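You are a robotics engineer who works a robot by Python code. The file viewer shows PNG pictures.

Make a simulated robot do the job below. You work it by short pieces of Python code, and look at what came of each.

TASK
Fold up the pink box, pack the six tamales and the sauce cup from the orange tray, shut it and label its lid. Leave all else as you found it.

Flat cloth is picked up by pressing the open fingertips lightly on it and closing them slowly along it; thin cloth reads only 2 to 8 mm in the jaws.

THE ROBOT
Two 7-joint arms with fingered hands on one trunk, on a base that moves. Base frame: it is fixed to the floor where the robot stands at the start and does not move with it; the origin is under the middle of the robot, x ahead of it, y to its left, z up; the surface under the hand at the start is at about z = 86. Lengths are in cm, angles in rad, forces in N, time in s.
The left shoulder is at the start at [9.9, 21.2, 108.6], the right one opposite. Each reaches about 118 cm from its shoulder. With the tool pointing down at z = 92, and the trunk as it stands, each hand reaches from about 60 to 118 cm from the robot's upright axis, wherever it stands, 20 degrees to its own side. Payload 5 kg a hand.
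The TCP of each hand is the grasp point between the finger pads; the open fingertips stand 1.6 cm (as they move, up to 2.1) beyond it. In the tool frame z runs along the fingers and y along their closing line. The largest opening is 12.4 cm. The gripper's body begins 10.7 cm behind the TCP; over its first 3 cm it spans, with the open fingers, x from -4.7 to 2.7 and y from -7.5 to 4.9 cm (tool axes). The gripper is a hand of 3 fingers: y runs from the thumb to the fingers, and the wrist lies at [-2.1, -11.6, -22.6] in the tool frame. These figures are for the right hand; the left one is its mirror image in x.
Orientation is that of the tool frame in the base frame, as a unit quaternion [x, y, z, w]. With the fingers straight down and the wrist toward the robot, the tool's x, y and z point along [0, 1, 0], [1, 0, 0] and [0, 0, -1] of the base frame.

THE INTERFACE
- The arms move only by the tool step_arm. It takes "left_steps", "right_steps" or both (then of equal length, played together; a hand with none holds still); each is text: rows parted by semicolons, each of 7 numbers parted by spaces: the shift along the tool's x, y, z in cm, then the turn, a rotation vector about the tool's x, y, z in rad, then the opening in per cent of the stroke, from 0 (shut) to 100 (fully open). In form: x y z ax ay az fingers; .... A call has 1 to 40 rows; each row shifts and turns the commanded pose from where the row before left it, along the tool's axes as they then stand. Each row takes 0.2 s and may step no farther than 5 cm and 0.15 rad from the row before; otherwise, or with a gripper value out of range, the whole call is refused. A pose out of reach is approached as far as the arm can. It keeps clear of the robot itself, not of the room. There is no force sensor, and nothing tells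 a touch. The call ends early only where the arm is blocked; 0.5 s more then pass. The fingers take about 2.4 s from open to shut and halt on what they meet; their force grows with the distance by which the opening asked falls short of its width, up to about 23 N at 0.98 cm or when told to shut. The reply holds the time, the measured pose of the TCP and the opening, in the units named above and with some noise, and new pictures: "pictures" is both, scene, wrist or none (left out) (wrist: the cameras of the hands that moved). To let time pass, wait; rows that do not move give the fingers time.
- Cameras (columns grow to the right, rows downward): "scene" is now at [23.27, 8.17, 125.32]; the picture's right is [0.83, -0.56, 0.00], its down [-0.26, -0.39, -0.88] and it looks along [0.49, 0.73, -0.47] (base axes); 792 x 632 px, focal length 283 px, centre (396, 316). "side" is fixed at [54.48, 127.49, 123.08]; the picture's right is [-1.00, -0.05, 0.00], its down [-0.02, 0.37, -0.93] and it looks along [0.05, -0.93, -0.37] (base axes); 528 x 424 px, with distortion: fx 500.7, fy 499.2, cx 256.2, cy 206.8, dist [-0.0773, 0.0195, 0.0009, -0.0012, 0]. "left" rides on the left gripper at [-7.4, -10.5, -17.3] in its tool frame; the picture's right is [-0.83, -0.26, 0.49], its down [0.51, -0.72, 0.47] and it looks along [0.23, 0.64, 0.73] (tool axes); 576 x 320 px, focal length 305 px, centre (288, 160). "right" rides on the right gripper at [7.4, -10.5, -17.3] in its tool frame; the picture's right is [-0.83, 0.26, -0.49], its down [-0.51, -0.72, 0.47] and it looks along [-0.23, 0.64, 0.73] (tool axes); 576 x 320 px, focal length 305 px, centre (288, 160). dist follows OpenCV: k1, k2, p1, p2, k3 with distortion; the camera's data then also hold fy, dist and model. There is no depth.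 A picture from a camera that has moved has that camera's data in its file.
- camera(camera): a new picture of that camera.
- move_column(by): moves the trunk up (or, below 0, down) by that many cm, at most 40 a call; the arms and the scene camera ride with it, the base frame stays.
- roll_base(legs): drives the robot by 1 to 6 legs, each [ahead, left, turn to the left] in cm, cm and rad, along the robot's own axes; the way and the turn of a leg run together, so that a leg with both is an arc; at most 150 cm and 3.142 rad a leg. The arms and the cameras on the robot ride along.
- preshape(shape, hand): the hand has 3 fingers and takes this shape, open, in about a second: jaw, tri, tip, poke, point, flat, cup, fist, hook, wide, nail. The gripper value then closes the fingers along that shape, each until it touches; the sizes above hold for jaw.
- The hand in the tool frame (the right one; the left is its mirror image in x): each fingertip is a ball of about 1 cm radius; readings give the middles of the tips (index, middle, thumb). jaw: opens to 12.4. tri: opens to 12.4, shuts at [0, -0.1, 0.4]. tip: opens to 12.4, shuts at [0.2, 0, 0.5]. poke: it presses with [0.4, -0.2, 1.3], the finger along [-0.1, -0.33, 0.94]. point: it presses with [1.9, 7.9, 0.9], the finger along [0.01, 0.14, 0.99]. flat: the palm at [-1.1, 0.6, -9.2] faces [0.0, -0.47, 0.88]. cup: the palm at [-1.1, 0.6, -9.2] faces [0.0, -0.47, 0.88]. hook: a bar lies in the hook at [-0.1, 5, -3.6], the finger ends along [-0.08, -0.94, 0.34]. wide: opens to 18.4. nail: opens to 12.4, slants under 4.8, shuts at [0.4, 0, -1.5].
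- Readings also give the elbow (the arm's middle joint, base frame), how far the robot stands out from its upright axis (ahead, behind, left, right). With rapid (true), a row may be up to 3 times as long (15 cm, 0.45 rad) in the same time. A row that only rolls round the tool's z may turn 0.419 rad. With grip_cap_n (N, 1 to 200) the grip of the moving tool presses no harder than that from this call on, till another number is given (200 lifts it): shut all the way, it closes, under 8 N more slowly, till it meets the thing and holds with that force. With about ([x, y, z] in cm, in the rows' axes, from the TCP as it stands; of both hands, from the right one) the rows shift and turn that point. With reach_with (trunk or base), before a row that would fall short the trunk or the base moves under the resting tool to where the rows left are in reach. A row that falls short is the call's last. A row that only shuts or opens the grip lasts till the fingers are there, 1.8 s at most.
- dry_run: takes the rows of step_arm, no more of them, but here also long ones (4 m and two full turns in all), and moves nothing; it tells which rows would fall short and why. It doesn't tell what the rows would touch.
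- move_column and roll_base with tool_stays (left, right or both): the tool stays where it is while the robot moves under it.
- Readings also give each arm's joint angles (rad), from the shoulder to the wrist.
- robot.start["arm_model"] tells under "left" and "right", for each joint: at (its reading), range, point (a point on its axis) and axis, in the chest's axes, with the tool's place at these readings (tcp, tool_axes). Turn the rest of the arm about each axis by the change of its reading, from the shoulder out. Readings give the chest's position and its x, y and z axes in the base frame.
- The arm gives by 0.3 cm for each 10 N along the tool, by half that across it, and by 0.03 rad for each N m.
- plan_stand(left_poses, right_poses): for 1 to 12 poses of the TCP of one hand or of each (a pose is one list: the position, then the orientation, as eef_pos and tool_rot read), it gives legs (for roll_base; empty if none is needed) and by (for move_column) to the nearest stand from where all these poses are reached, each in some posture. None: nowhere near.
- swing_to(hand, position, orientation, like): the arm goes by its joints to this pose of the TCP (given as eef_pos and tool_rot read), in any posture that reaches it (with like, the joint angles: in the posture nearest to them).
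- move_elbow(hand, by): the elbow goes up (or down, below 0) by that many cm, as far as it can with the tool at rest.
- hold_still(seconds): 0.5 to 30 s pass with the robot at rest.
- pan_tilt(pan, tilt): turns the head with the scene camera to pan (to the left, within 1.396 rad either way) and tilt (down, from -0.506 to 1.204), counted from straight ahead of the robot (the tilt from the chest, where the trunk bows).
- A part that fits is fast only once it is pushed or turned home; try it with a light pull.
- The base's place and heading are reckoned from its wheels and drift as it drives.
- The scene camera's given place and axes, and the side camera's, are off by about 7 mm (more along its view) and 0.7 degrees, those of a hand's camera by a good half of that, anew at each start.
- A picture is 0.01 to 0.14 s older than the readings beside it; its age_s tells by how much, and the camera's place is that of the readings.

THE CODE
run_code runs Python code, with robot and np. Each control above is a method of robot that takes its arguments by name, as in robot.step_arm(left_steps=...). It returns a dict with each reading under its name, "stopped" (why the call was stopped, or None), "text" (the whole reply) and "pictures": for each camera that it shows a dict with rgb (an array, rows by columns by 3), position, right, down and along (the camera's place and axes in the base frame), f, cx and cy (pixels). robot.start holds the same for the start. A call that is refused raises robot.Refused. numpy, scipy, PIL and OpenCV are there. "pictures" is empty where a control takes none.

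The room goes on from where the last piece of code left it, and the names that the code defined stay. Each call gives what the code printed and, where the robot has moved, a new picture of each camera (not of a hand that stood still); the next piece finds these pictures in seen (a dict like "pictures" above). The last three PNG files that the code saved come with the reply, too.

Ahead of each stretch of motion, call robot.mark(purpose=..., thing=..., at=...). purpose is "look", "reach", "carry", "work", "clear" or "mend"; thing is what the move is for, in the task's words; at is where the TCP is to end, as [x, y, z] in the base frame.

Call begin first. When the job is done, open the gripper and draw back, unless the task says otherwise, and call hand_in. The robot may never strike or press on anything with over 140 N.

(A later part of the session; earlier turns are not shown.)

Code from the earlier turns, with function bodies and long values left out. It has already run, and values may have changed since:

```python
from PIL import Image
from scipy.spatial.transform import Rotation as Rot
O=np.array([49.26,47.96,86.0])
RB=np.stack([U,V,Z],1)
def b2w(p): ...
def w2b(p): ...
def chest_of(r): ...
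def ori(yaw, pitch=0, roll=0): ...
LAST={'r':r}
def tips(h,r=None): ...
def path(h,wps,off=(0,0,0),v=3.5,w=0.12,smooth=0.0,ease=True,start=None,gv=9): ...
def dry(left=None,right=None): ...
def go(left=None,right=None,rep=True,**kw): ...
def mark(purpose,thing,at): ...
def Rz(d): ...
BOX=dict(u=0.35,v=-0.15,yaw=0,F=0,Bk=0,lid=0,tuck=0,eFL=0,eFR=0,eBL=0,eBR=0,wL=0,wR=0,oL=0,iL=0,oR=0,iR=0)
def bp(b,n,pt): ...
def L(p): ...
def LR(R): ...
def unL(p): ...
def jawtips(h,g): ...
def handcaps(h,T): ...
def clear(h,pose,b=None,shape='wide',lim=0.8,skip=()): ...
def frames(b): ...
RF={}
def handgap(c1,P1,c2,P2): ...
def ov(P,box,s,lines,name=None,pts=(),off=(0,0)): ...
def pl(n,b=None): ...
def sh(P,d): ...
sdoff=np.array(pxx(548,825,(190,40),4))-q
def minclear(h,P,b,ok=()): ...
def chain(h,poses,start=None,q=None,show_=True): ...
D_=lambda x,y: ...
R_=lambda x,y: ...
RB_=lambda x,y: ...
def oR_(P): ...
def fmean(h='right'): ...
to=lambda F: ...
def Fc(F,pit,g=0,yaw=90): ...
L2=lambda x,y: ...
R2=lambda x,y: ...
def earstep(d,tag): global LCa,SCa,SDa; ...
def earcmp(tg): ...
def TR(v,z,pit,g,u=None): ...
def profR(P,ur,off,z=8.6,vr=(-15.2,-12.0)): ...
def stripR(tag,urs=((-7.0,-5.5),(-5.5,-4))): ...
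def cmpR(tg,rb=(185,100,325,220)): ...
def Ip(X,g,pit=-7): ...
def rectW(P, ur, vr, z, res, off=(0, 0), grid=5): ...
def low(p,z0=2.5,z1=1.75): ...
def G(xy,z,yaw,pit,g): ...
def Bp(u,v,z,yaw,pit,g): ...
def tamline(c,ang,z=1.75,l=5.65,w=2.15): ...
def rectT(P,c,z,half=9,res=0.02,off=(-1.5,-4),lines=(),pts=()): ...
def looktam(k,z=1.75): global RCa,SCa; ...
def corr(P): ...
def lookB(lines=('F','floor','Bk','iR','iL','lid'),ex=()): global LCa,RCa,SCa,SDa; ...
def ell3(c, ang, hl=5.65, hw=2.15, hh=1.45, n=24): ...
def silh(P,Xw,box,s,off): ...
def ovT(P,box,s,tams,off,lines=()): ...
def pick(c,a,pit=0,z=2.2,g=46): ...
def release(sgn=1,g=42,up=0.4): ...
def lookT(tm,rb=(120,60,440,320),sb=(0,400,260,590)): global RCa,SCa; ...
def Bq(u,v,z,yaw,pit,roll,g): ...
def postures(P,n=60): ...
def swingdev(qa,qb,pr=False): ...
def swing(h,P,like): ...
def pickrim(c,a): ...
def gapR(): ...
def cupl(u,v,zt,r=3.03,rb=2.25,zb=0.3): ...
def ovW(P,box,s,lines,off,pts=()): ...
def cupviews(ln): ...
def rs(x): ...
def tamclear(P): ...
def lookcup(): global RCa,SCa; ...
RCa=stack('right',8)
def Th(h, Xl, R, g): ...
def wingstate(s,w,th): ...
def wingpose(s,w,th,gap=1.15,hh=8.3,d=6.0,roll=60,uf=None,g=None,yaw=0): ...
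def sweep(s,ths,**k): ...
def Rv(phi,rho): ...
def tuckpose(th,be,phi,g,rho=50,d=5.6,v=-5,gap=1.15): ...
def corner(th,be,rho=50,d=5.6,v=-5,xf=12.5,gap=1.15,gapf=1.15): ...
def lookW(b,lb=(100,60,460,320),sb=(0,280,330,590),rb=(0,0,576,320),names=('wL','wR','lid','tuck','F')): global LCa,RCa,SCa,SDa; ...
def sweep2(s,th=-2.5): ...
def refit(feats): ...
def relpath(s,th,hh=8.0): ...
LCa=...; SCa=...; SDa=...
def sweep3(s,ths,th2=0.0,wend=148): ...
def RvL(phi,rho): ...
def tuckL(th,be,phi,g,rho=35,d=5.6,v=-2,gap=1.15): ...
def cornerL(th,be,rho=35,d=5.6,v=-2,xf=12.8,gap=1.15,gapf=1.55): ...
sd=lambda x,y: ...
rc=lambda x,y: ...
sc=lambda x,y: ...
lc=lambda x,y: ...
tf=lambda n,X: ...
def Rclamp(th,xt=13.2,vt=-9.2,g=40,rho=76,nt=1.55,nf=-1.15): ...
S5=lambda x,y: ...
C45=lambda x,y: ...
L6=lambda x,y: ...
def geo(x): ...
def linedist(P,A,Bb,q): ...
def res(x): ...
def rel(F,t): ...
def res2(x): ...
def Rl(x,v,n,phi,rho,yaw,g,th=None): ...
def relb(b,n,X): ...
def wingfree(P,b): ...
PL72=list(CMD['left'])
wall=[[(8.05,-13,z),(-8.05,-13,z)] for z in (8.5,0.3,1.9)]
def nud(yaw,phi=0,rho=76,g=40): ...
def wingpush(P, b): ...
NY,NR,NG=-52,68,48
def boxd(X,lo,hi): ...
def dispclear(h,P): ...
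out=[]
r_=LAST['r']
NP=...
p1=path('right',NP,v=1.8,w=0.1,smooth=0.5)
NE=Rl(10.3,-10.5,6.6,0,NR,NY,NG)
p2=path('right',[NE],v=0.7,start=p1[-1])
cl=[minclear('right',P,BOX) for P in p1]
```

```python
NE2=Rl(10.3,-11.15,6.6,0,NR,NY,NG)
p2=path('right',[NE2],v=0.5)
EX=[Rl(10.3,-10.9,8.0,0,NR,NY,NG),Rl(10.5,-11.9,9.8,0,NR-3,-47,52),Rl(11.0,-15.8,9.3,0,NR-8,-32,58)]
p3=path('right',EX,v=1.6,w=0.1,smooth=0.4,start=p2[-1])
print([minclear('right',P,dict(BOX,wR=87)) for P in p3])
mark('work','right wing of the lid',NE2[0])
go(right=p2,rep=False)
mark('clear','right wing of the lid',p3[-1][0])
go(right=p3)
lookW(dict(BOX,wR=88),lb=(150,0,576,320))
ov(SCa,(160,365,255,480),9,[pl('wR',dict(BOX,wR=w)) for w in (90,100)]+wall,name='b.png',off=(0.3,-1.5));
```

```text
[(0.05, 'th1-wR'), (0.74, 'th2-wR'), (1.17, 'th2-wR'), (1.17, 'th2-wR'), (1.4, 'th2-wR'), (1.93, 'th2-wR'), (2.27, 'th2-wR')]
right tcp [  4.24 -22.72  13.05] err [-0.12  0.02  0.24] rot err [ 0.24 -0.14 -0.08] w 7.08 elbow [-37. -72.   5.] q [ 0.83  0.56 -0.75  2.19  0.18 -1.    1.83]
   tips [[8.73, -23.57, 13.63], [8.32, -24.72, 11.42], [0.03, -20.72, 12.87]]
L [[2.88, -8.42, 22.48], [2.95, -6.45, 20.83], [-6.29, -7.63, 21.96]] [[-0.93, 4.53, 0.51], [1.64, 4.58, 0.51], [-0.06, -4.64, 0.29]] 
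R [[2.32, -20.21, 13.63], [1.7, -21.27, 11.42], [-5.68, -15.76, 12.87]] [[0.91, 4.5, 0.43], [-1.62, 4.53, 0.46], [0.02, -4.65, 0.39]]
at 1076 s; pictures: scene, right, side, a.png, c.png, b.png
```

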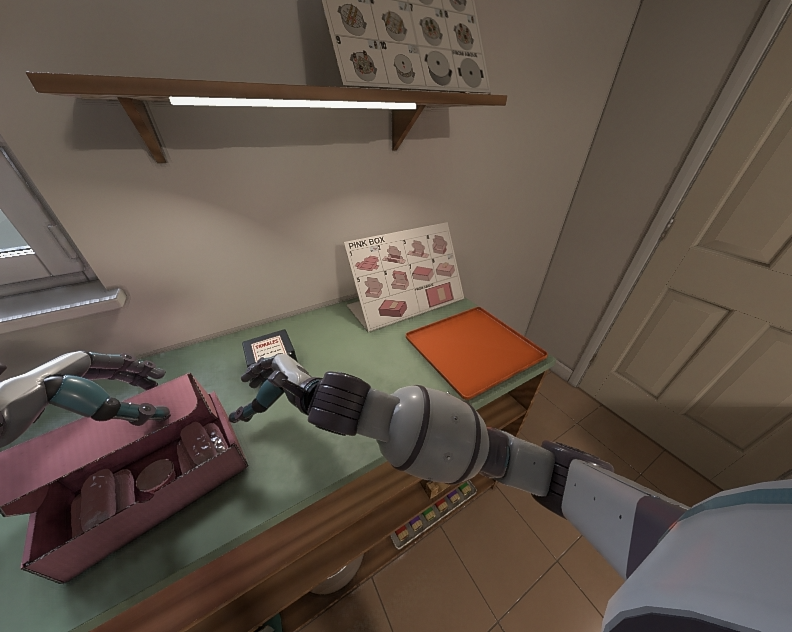

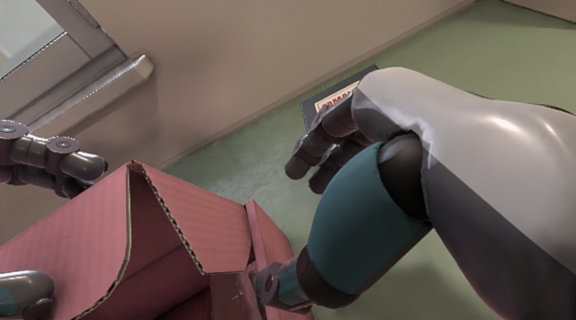

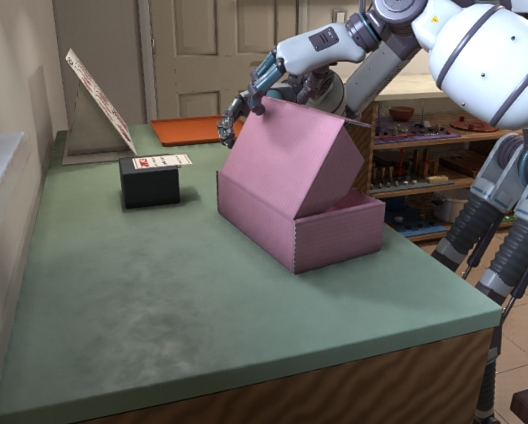

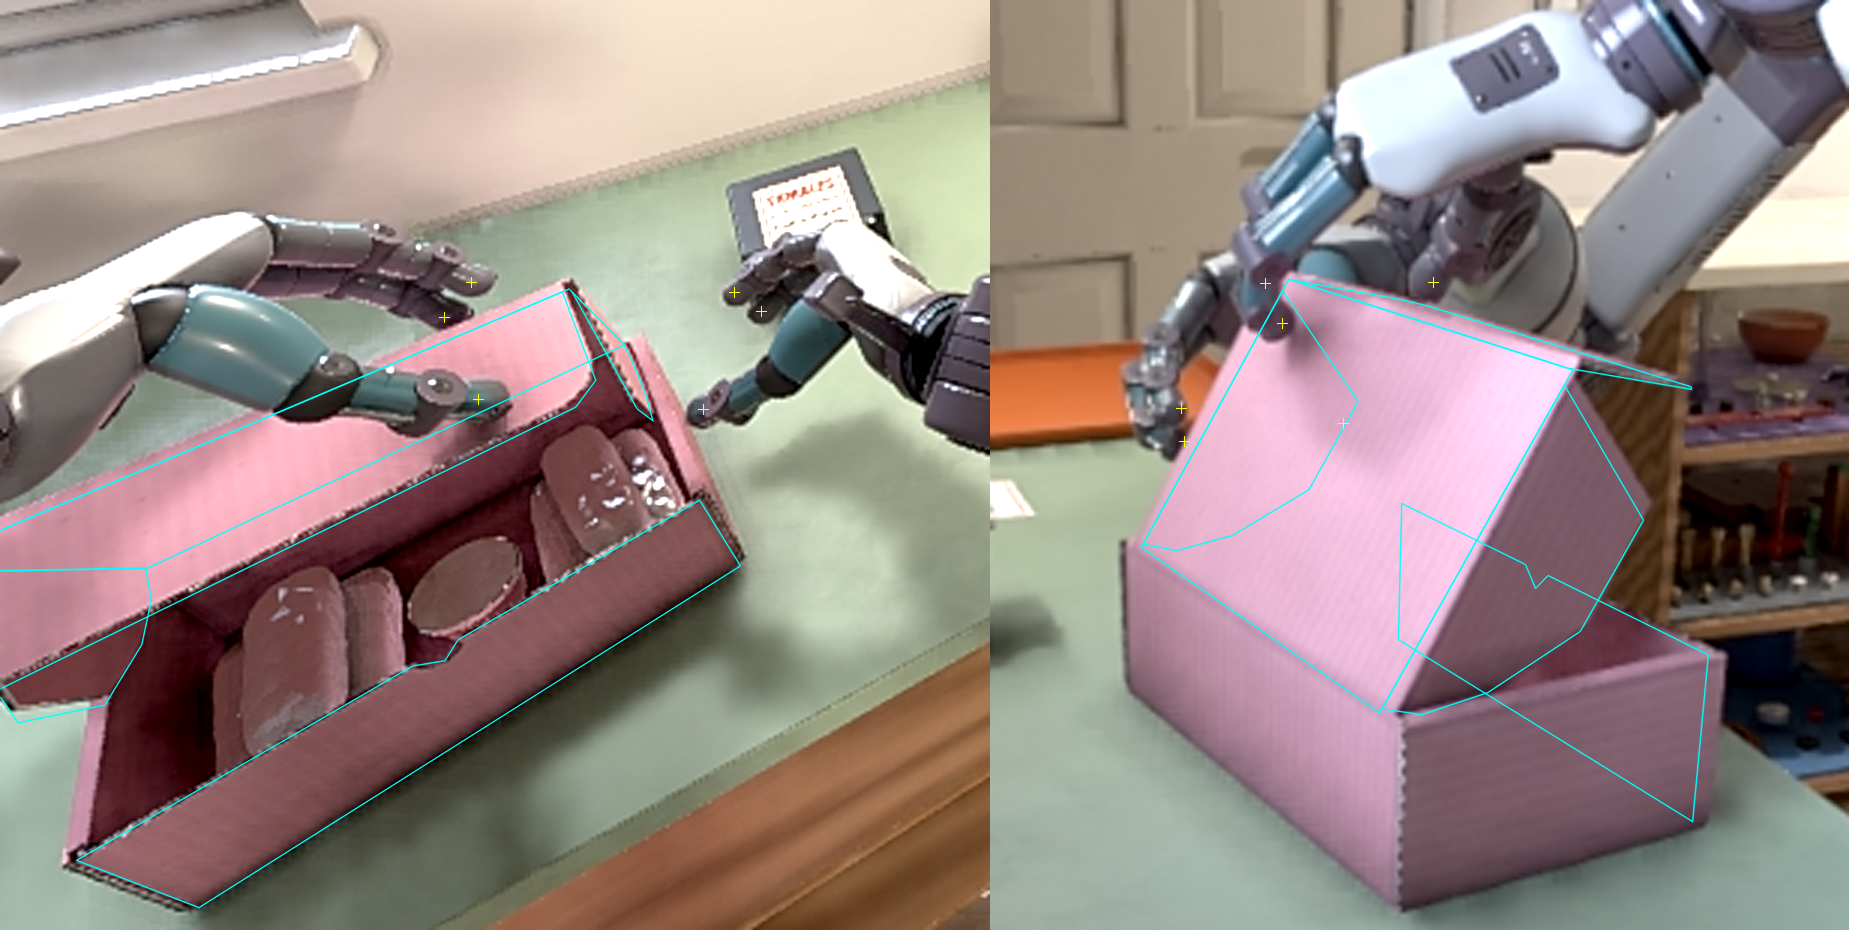

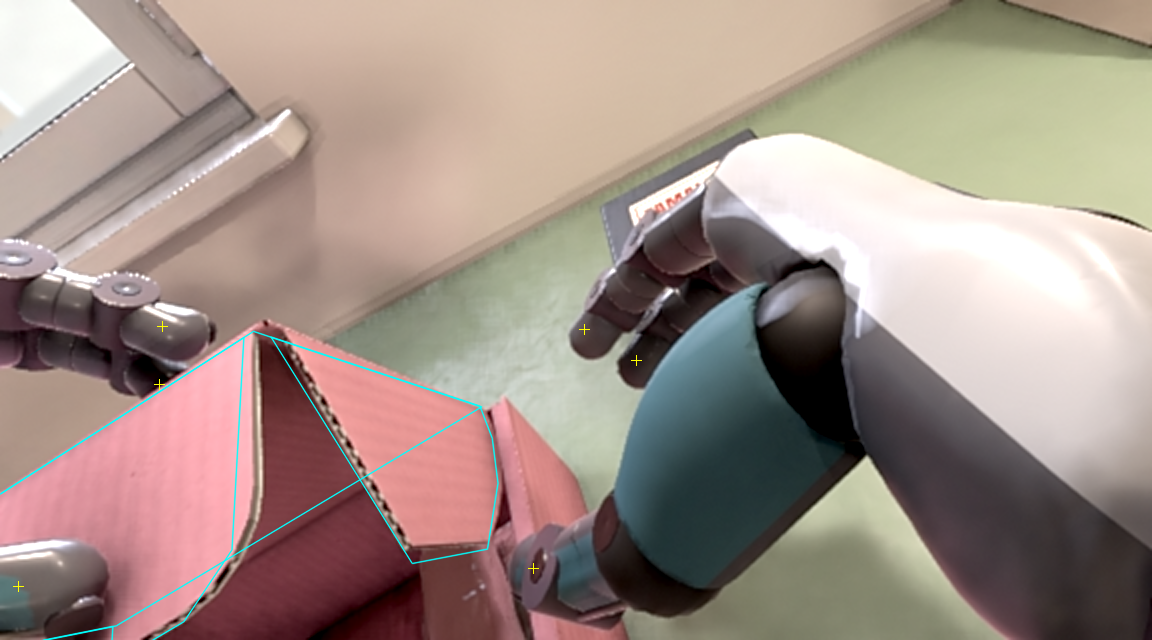

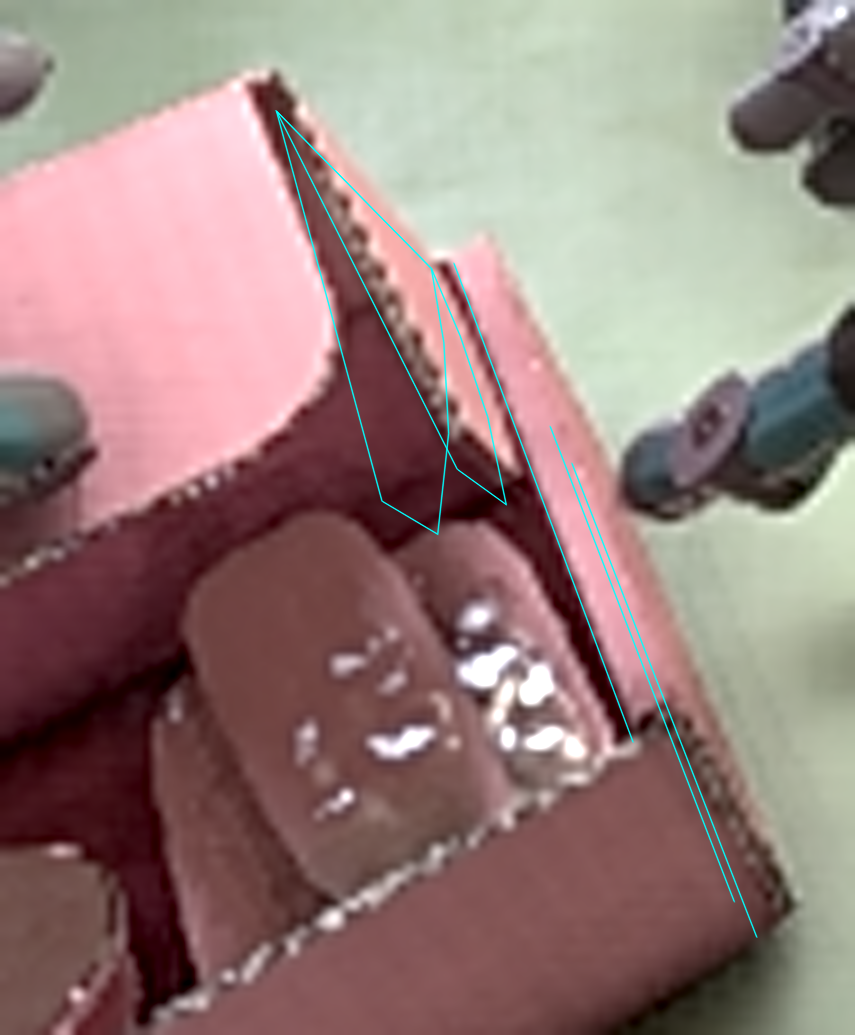

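```python
BOX.update(wR=88)
from scipy.optimize import brentq
DO=np.array([-0.1,0,0.25])   # the real lid lies this much off the model
def hold(th,be,g=58,rho=40,d=5.5,v=-6.5,gap=1.15,fgap=1.15):
    b=dict(BOX,lid=th,tuck=be);X=unL(bp(b,'tuck',(d,v,-gap)));p,R=frames(b)['lid']
    mk=lambda phi:Th('left',X,RvL(phi,rho),g)
    def fn(phi):
        P=mk(phi);return (((P[0]+jawtips('left',g)[:2]@P[1].T)-p)@R)[:,2].max()+fgap
    phi=brentq(fn,th-85,th-10);P=mk(phi);return sh(P,DO),b,phi,P
HS=[hold(34,86,fgap=1.7,v=-7.2),hold(37,99,fgap=1.2,v=-6.6),hold(46,102,v=-6),hold(57,104,v=-6),hold(66,106,v=-6,d=5.4)]
for (P,b,phi,P0),c in zip(HS,chain('left',[h[0] for h in HS])):
    print(round(phi,1),P[0].round(1),clear('left',P0,b,shape='jaw',lim=1.2),[relb(b,'lid',t).round(1).tolist() for t in P0[0]+jawtips('left',58)@P0[1].T][1],c)
def back(yaw,pit,roll,g,v=-10.6,z=6.3,gap=1.05):
    R=LR(ori(yaw,pit,roll));tp=jawtips('right',g)@R.T@Rz(BOX['yaw']);i=tp[:2,0].argmin()
    return [L(np.array([8.35+gap,v,z])-tp[i]),R,g]
for a in ((25,0,30,70),(25,0,35,70),(30,5,30,70),(20,0,35,75)):
    PB=back(*a);print(a,[unL(t).round(1).tolist() for t in PB[0]+jawtips('right',a[3])@PB[1].T],clear('right',PB,BOX,shape='jaw',lim=1.6),dispclear('right',PB),chain('right',[PB])[0][:3],min(handgap(handcaps('left',jawtips('left',58)),h[0],handcaps('right',jawtips('right',70)),PB) for h in HS))
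```

```text
0.5 [  2.4 -11.3  20.6] {'f1-lid': 0.56, 'th2-tuck': 0.01} [11.5, -6.1, -1.7] (np.float64(0.25), np.float64(0.0), [0.86, 0.9, -0.37, 2.26, 0.87, -1.2, 1.29], [[-20.0, 12.0, 30.0], [-40.0, 31.0, 17.0], [-12.0, 2.0, 36.0]])
0.7 [  2.3 -10.7  18.7] {'f0-lid': 0.96, 'f1-lid': 0.06, 'th2-tuck': 0.01} [9.9, -5.5, -1.2] (np.float64(0.26), np.float64(0.0), [0.81, 0.91, -0.37, 2.26, 0.86, -1.15, 1.28], [[-21.0, 12.0, 28.0], [-41.0, 31.0, 16.0], [-12.0, 3.0, 34.0]])
9.4 [  1.  -10.3  16.8] {'f0-lid': 0.92, 'f1-lid': 0.01, 'th2-tuck': 0.01} [9.6, -4.9, -1.2] (np.float64(0.19), np.float64(0.0), [0.66, 0.93, -0.33, 2.32, 0.68, -1.01, 1.26], [[-24.0, 12.0, 25.0], [-46.0, 32.0, 15.0], [-16.0, 3.0, 31.0]])
20.3 [ -0.2 -10.6  14.5] {'f0-lid': 0.92, 'f1-lid': 0.01, 'th1-tuck': 1.17, 'th2-tuck': 0.01} [9.4, -4.9, -1.2] (np.float64(0.16), np.float64(0.0), [0.48, 0.89, -0.28, 2.36, 0.42, -0.83, 1.24], [[-28.0, 12.0, 21.0], [-51.0, 30.0, 12.0], [-19.0, 2.0, 25.0]])
28.4 [ -0.7 -10.7  12.5] {'f0-lid': 0.94, 'f1-lid': 0.01, 'th1-tuck': 1.11, 'th2-F': 0.32, 'th2-tuck': 0.01} [9.1, -4.9, -1.2] (np.float64(0.16), np.float64(0.0), [0.35, 0.82, -0.25, 2.35, 0.24, -0.68, 1.2], [[-31.0, 11.0, 17.0], [-55.0, 28.0, 9.0], [-21.0, 2.0, 21.0]])
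(25, 0, 30, 70) [[9.4, -10.6, 6.3], [10.3, -12.5, 5.1], [0.0, -15.8, 6.0]] {'f0-Bk': 0.06, 'f0-lid': 1.16, 'f1-Bk': 0.93, 'f1-eBR': 1.24, 'f1-oR': 1.37, 'f1-iR': 1.51, 'th2-eBR': 1.33, 'th2-eFR': 1.34, 'th2-oR': 0.93} 4.4 (np.float64(0.38), np.float64(0.0), [1.41, 0.5, -1.15, 1.6, 1.31, -0.92, 0.45]) (8.52, 'f0/palm')
(25, 0, 35, 70) [[9.4, -10.6, 6.3], [10.2, -12.4, 4.9], [0.0, -15.8, 5.9]] {'f0-Bk': 0.06, 'f0-lid': 1.22, 'f1-Bk': 0.88, 'f1-eBR': 1.23, 'f1-oR': 1.38, 'f1-iR': 1.48, 'th2-eBR': 1.31, 'th2-eFR': 1.31, 'th2-oR': 0.9} 3.6 (np.float64(0.38), np.float64(0.0), [1.39, 0.5, -1.13, 1.57, 1.41, -0.9, 0.4]) (9.41, 'f0/palm')
(30, 5, 30, 70) [[9.4, -10.6, 6.3], [10.4, -12.4, 5.1], [0.3, -16.2, 5.2]] {'f0-Bk': 0.06, 'f0-lid': 1.1, 'f1-Bk': 1.09, 'f1-eBR': 1.41, 'f1-oR': 1.54, 'th2-oR': 1.3} 4.1 (np.float64(0.38), np.float64(0.0), [1.42, 0.52, -1.19, 1.6, 1.38, -0.82, 0.35]) (8.72, 'f0/palm')
(20, 0, 35, 75) [[9.4, -10.6, 6.3], [10.1, -12.4, 4.9], [-1.0, -15.2, 5.9]] {'f0-Bk': 0.06, 'f0-lid': 1.17, 'f1-Bk': 0.72, 'f1-eBR': 1.06, 'f1-oR': 1.21, 'f1-iR': 1.32, 'th1-oR': 1.28, 'th1-sR': 1.49, 'th2-eBR': 1.31, 'th2-eFR': 0.57, 'th2-oR': 0.27, 'th2-sR': 1.51, 'th2-iR': 1.12} 3.6 (np.float64(0.38), np.float64(0.0), [1.37, 0.52, -1.13, 1.64, 1.29, -0.87, 0.56]) (9.05, 'f0/palm')
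at 1076 s; pictures: none, as the robot has not moved
```

```python
PB=back(28,0,30,70,gap=1.15);PB1=sh(back(24,0,33,70,gap=2.6),(0,-1.0,1.8));PB0=sh(back(5,0,45,66,gap=3.4),(0,-6.0,5.0))
pb=path('right',[PB0,PB1,PB],v=2.6,w=0.12,smooth=0.7)
print(len(pb),[minclear('right',P,BOX) for P in pb]);print([dispclear('right',P) for P in pb])
pl1=path('left',[h[0] for h in HS[:4]],v=1.0,w=0.06)
print(len(pl1));dry(left=pl1,right=pb)
```

```text
12 [(2.33, 'th2-wR'), (2.33, 'th2-wR'), (2.52, 'th2-wR'), (2.92, 'th2-wR'), (3.38, 'th2-wR'), (3.57, 'th2-oR'), (3.49, 'th2-oR'), (2.87, 'f0-oR'), (2.04, 'f0-Bk'), (1.39, 'f0-Bk'), (0.63, 'f0-Bk'), (0.16, 'f0-Bk')]
[5.7, 4.6, 3.1, 1.9, 1.3, 1.4, 1.8, 2.6, 3.7, 4.8, 4.8, 4.4]
12
left 12 every row is in reach
left fingertips at the last pose, as now bent (base frame): [[56.7, 39.1, 102.2], [56.3, 41.1, 100.8], [48.9, 35.6, 98.6]]
right 12 every row is in reach
right fingertips at the last pose, as now bent (base frame): [[66.1, 39.8, 92.5], [67.9, 38.6, 91.2], [61.9, 31.5, 92.1]]
at 1076 s; pictures: scene, side
```

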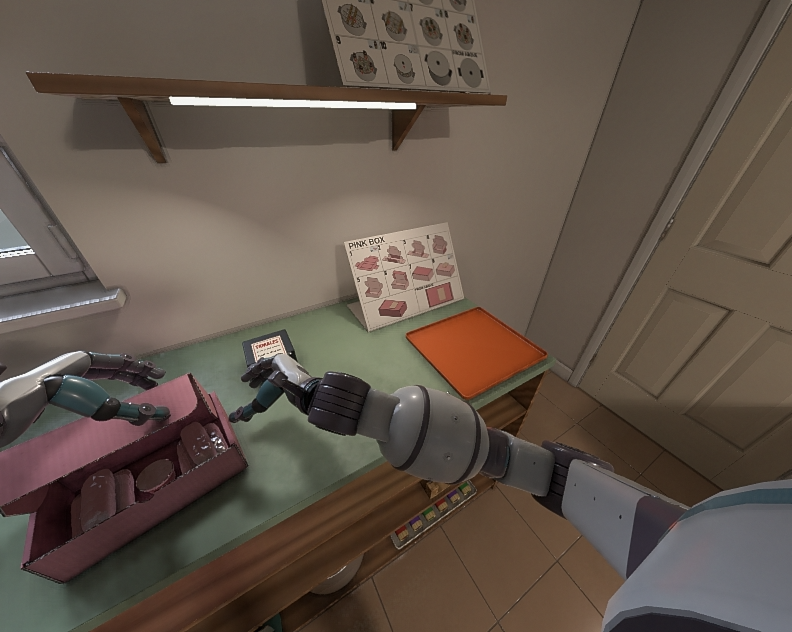

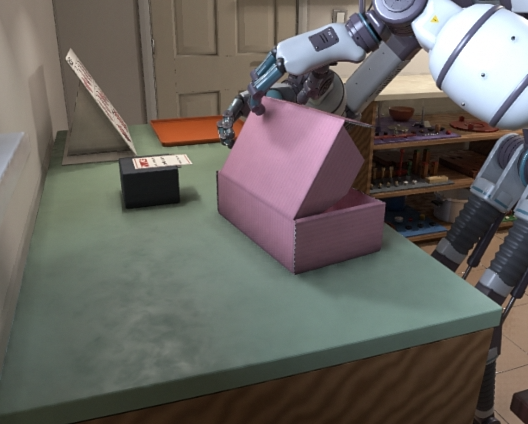

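```python
PB0=sh(back(5,0,45,66,gap=2.4),(0,-5.4,6.0));PB1=sh(back(24,0,33,70,gap=2.4),(0,-1.0,2.2))
pb=path('right',[PB0,PB1,PB],v=2.6,w=0.12,smooth=0.7)
print([minclear('right',P,BOX) for P in pb]);dc=[dispclear('right',P) for P in pb];print(dc)
assert min(dc)>2
mark('reach','back wall of the box, to steady it',PB[0])
go(right=pb)
lookW(BOX,lb=(150,0,576,320))
```

```text
[(2.32, 'th2-wR'), (2.25, 'th2-wR'), (2.3, 'th2-wR'), (2.52, 'th2-wR'), (2.84, 'th2-wR'), (3.17, 'th2-wR'), (3.45, 'th2-wR'), (3.21, 'f0-oR'), (2.34, 'f0-Bk'), (1.66, 'f0-Bk'), (1.06, 'f0-Bk'), (0.5, 'f0-Bk'), (0.16, 'f0-Bk')]
[5.8, 5.0, 3.8, 2.9, 2.2, 2.1, 2.4, 2.9, 3.5, 4.3, 5.1, 4.9, 4.4]
right tcp [ 10.42 -16.74   6.47] err [-0.01  0.11  0.15] rot err [0.55 0.07 0.03] w 8.6 elbow [-19. -68.  21.] q [ 1.44  0.49 -1.18  1.56  1.4  -0.91  0.36]
   tips [[13.88, -12.56, 6.52], [15.25, -14.23, 5.26], [6.11, -20.0, 6.14]]
L [[2.88, -8.42, 22.49], [2.95, -6.45, 20.84], [-6.29, -7.63, 21.97]] [[-0.93, 4.53, 0.51], [1.64, 4.58, 0.51], [-0.06, -4.64, 0.29]] 
R [[9.47, -10.39, 6.52], [10.49, -12.29, 5.26], [0.43, -16.21, 6.14]] [[0.93, 5.32, 0.52], [-1.57, 5.32, 0.51], [0.0, -5.4, 0.35]]
at 1079 s; pictures: scene, right, side, a.png, b.png, c.png
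```

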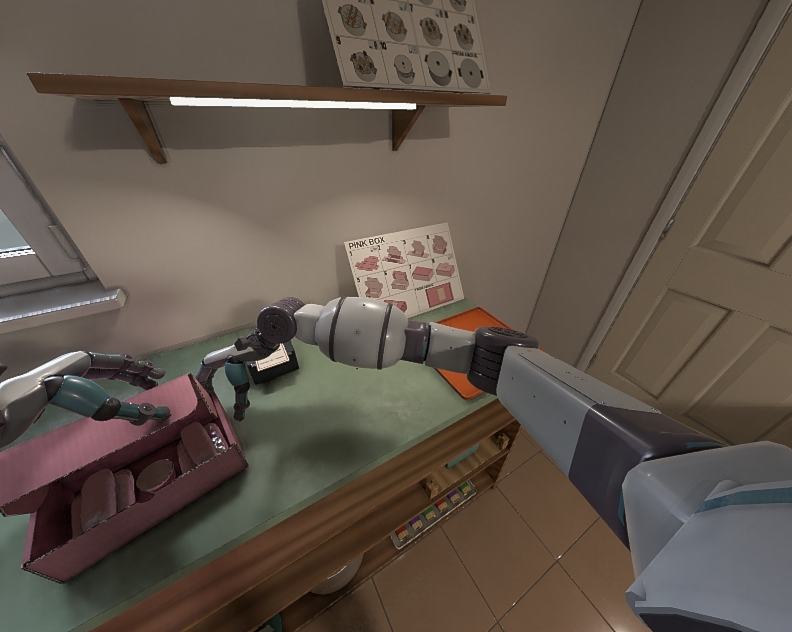

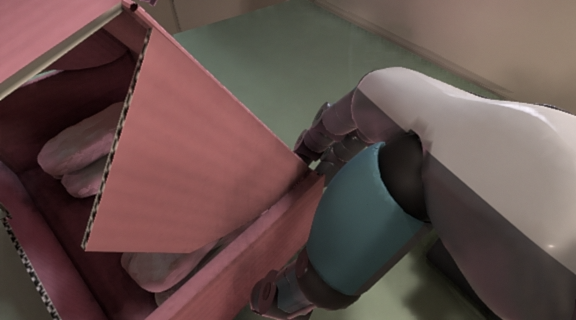

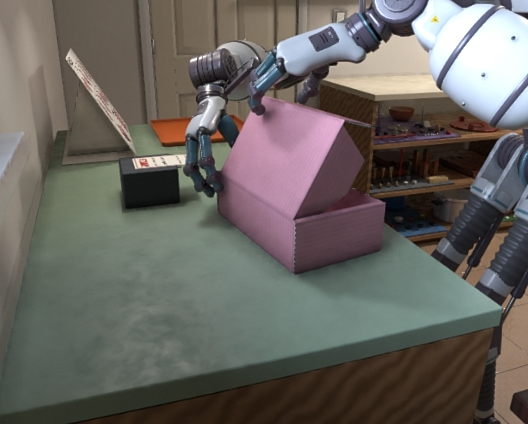

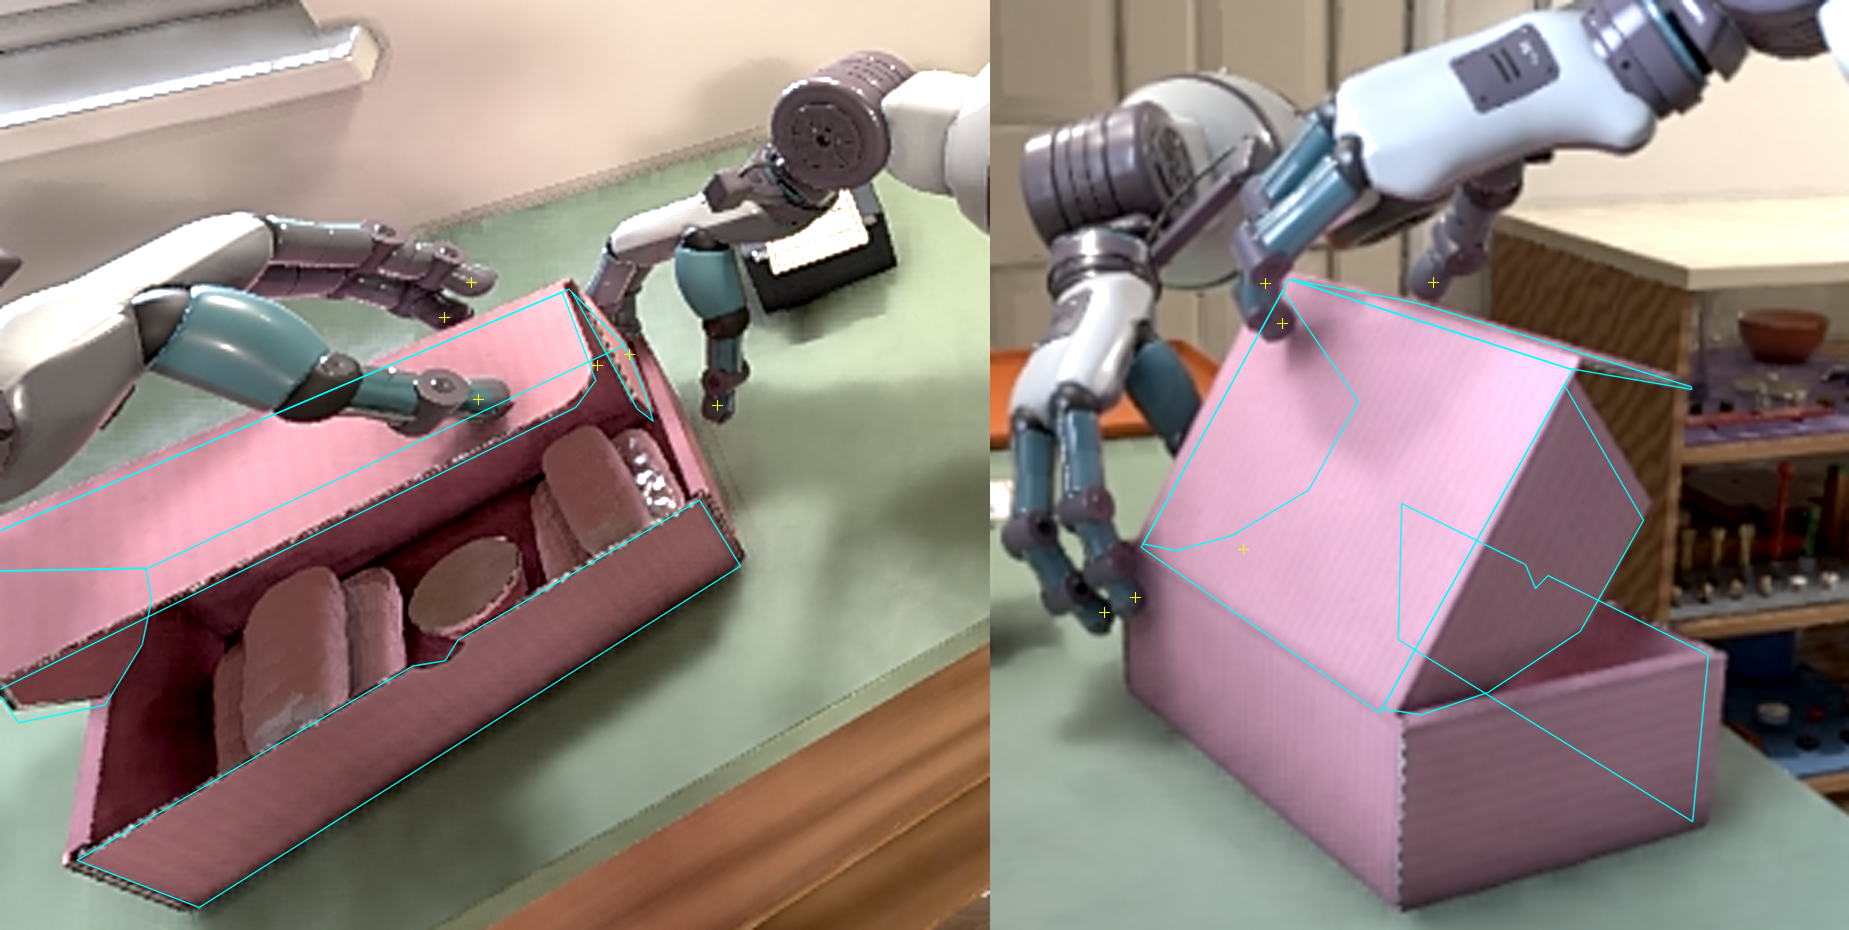

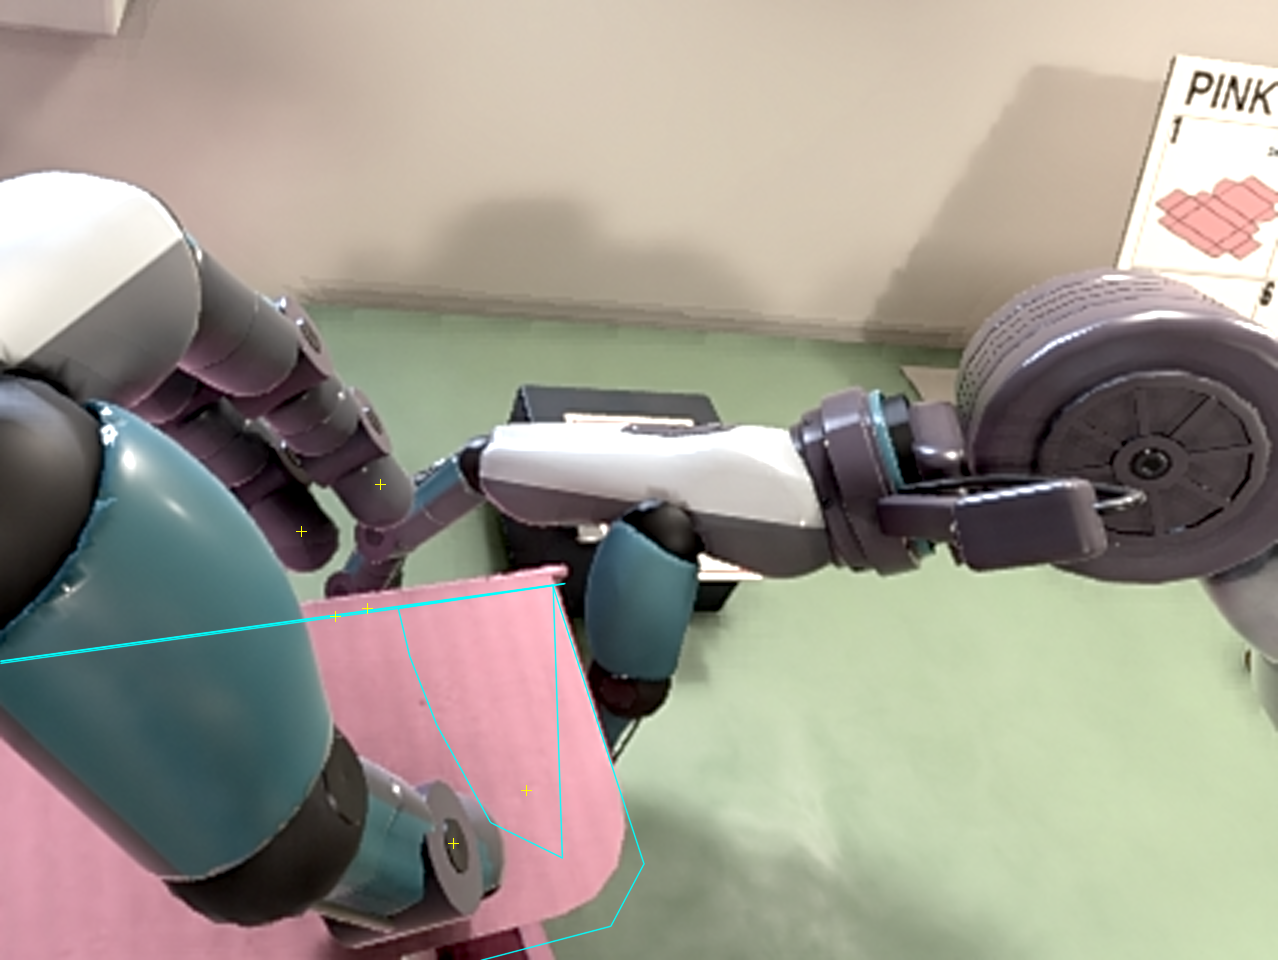

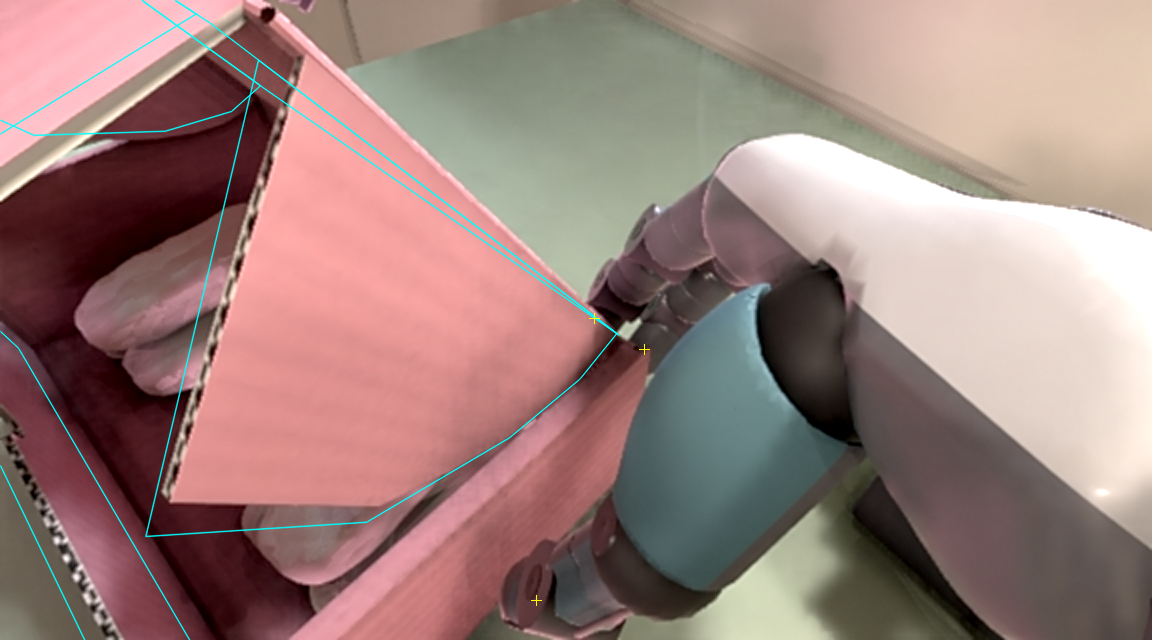

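```python
RF['R33']=RCa
mark('work','lid and tuck flap',HS[3][0][0])
go(left=pl1)
b=HS[3][1];print([relb(b,'tuck',tips('left')[2]).round(2),relb(b,'lid',tips('left')[1]).round(2)])
lookW(b,lb=(150,0,576,320))
```

```text
left tcp [ -0.2  -10.6   14.52] err [-0.04 -0.04  0.02] rot err [-0.    0.07  0.16] w 7.2 elbow [-51.  31.  12.] q [ 0.48  0.9  -0.29  2.36  0.42 -0.83  1.26]
   tips [[4.1, -10.81, 16.28], [4.32, -8.76, 14.75], [-4.32, -11.61, 12.6]]
[array([ 5.29, -5.98, -1.35]), array([ 9.62, -4.83, -1.26])]
L [[0.2, -6.8, 16.28], [0.82, -4.83, 14.75], [-8.22, -5.98, 12.6]] [[-0.93, 4.53, 0.51], [1.64, 4.58, 0.51], [0.06, -4.64, 0.38]] 
R [[9.44, -10.43, 6.47], [10.46, -12.34, 5.21], [0.37, -16.21, 6.09]] [[0.93, 5.32, 0.52], [-1.57, 5.32, 0.51], [0.0, -5.4, 0.35]]
at 1082 s; pictures: scene, left, side, a.png, b.png, c.png
```

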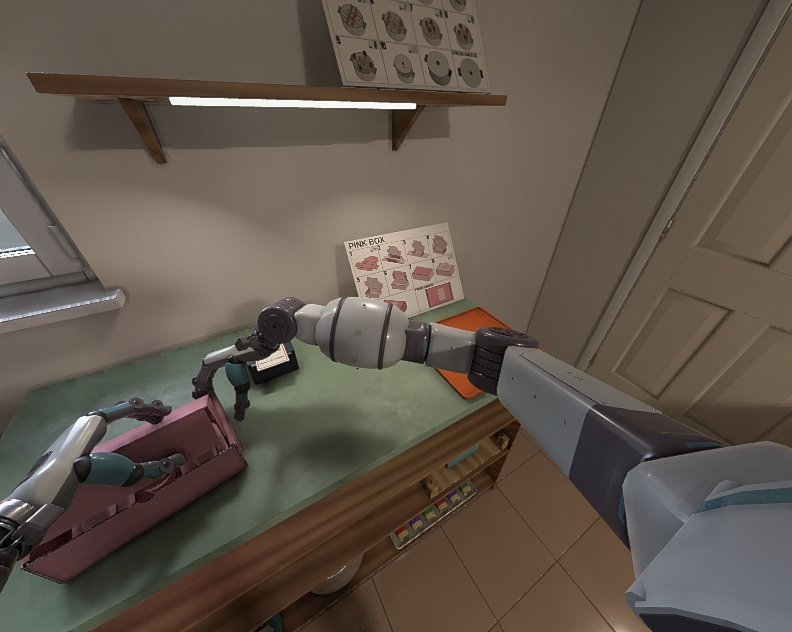

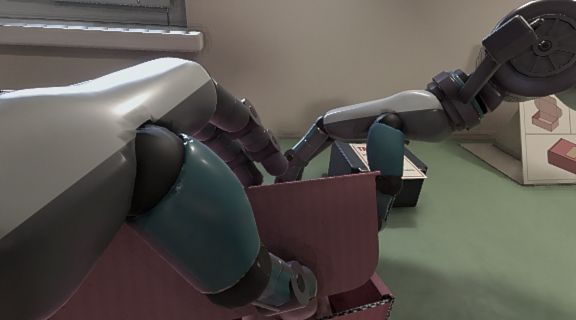

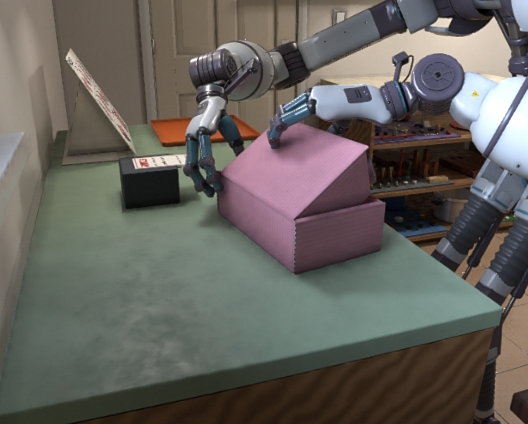

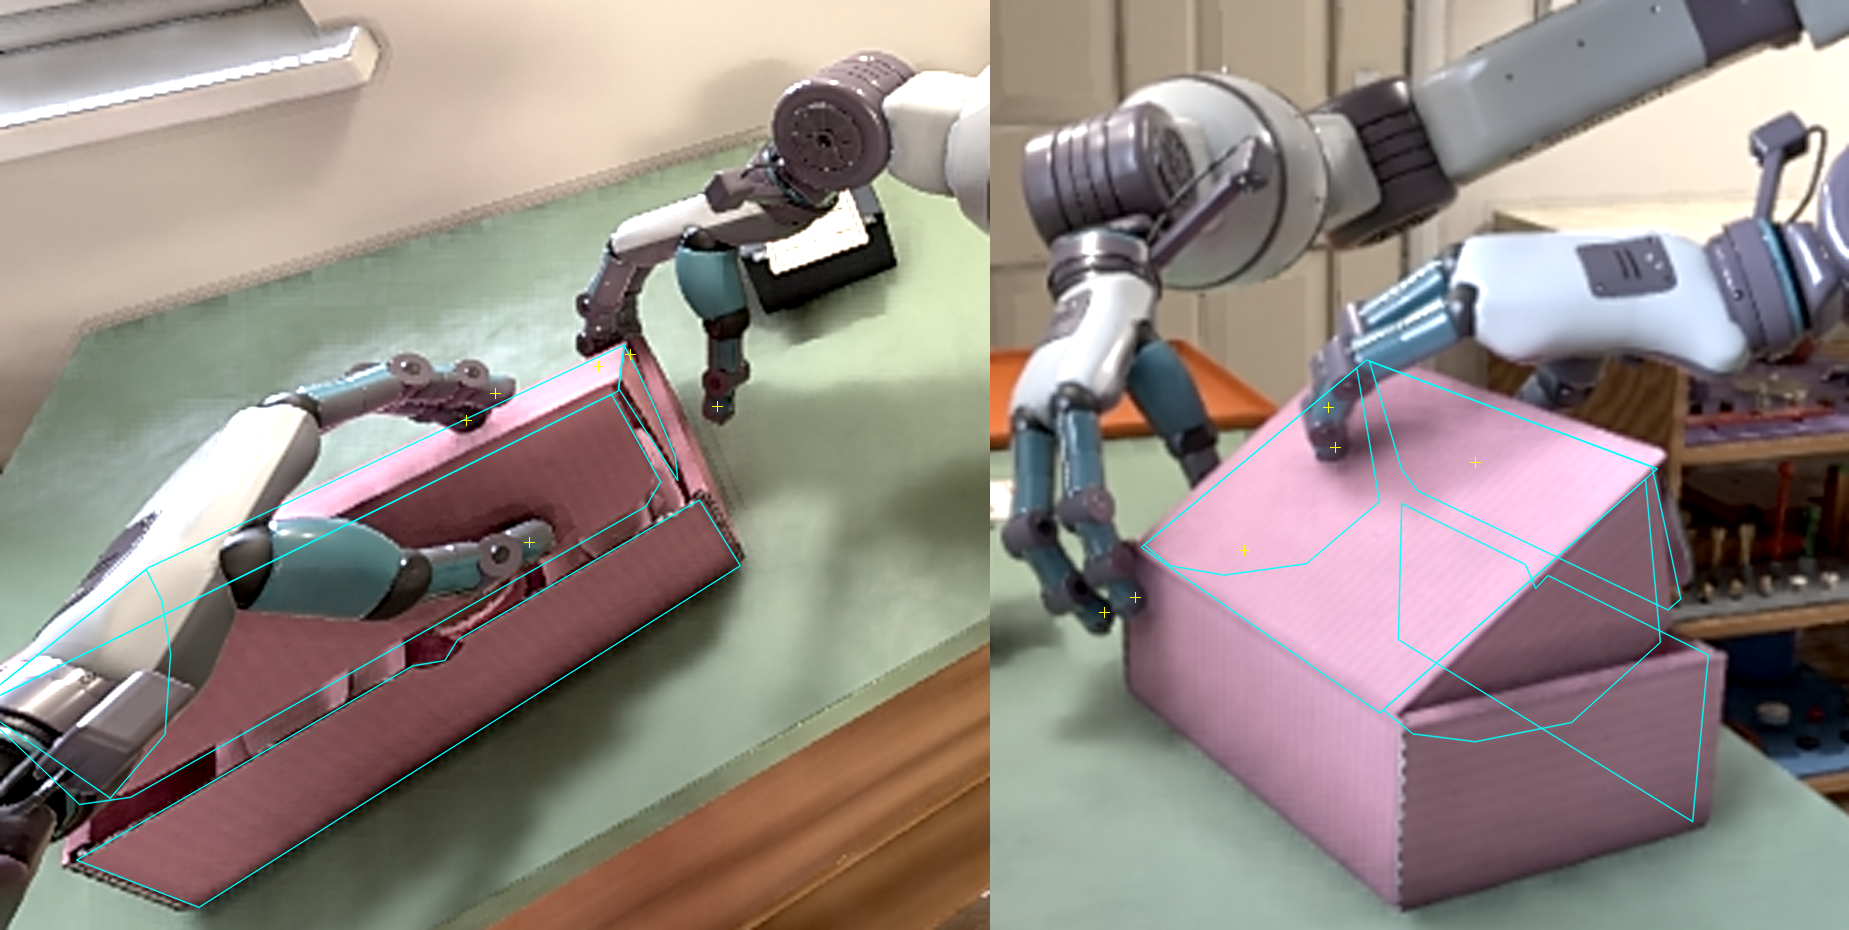

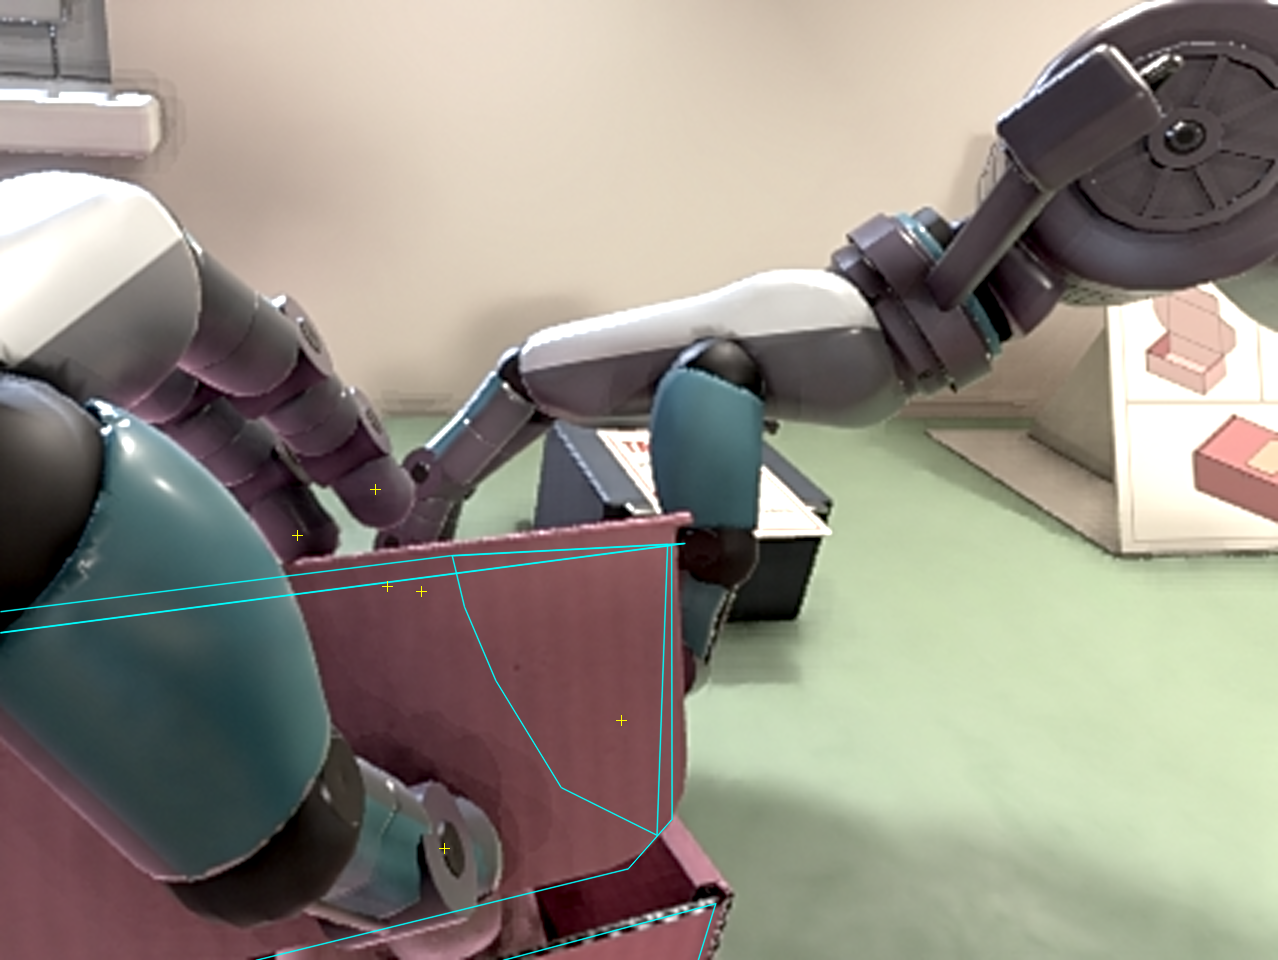

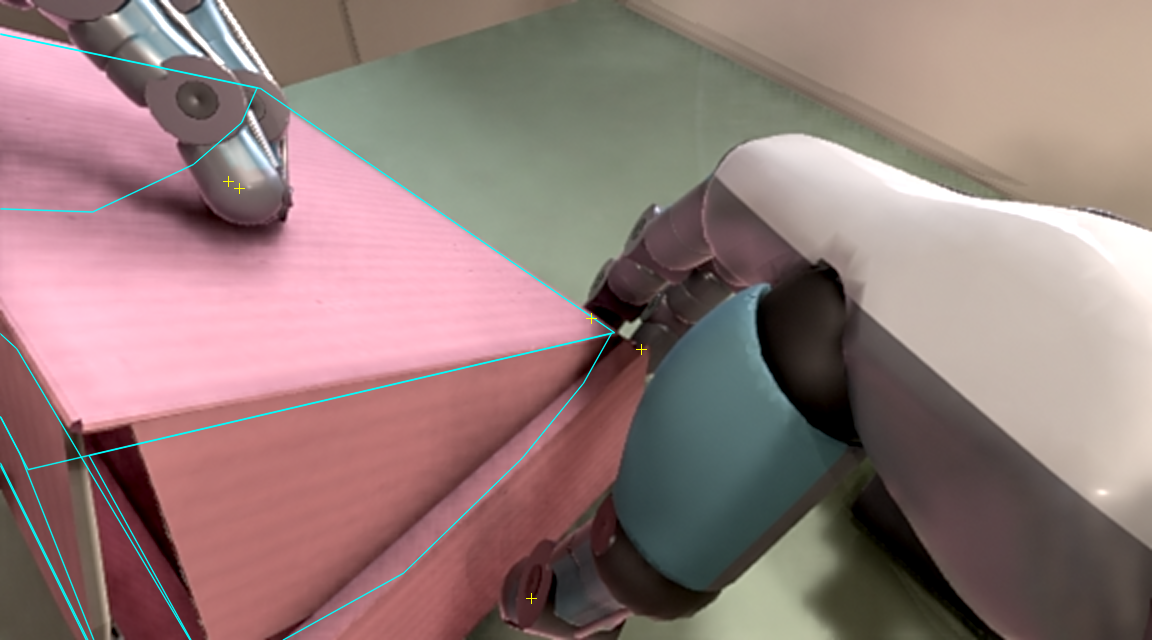

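```python
ov(SDa,(205,110,400,285),6,[],name='a.png',off=sdoff)
ov(SCa,(0,370,260,590),5,[],name='b.png',off=(0.3,-1.5))
a=ov(LCa,(230,150,410,320),5,[],off=(-6,-8));c=ov(RCa,(0,150,170,320),5,[],off=(-1.5,-4));Image.fromarray(np.hstack([a,c])).save('c.png')
for P in (SCa,SDa,LCa,RCa): print(unL(w2b.__call__(P['position']) if False else b2w(P['position']) if False else (np.array(P['position'])-O)@RB).round(1))
```

```text
[-50.1 -18.5  59.5]
[42.4 70.9 37.1]
[-20.1  -0.4  27.8]
[ -3.  -20.9  25.1]
at 1082 s; pictures: a.png, b.png, c.png
```

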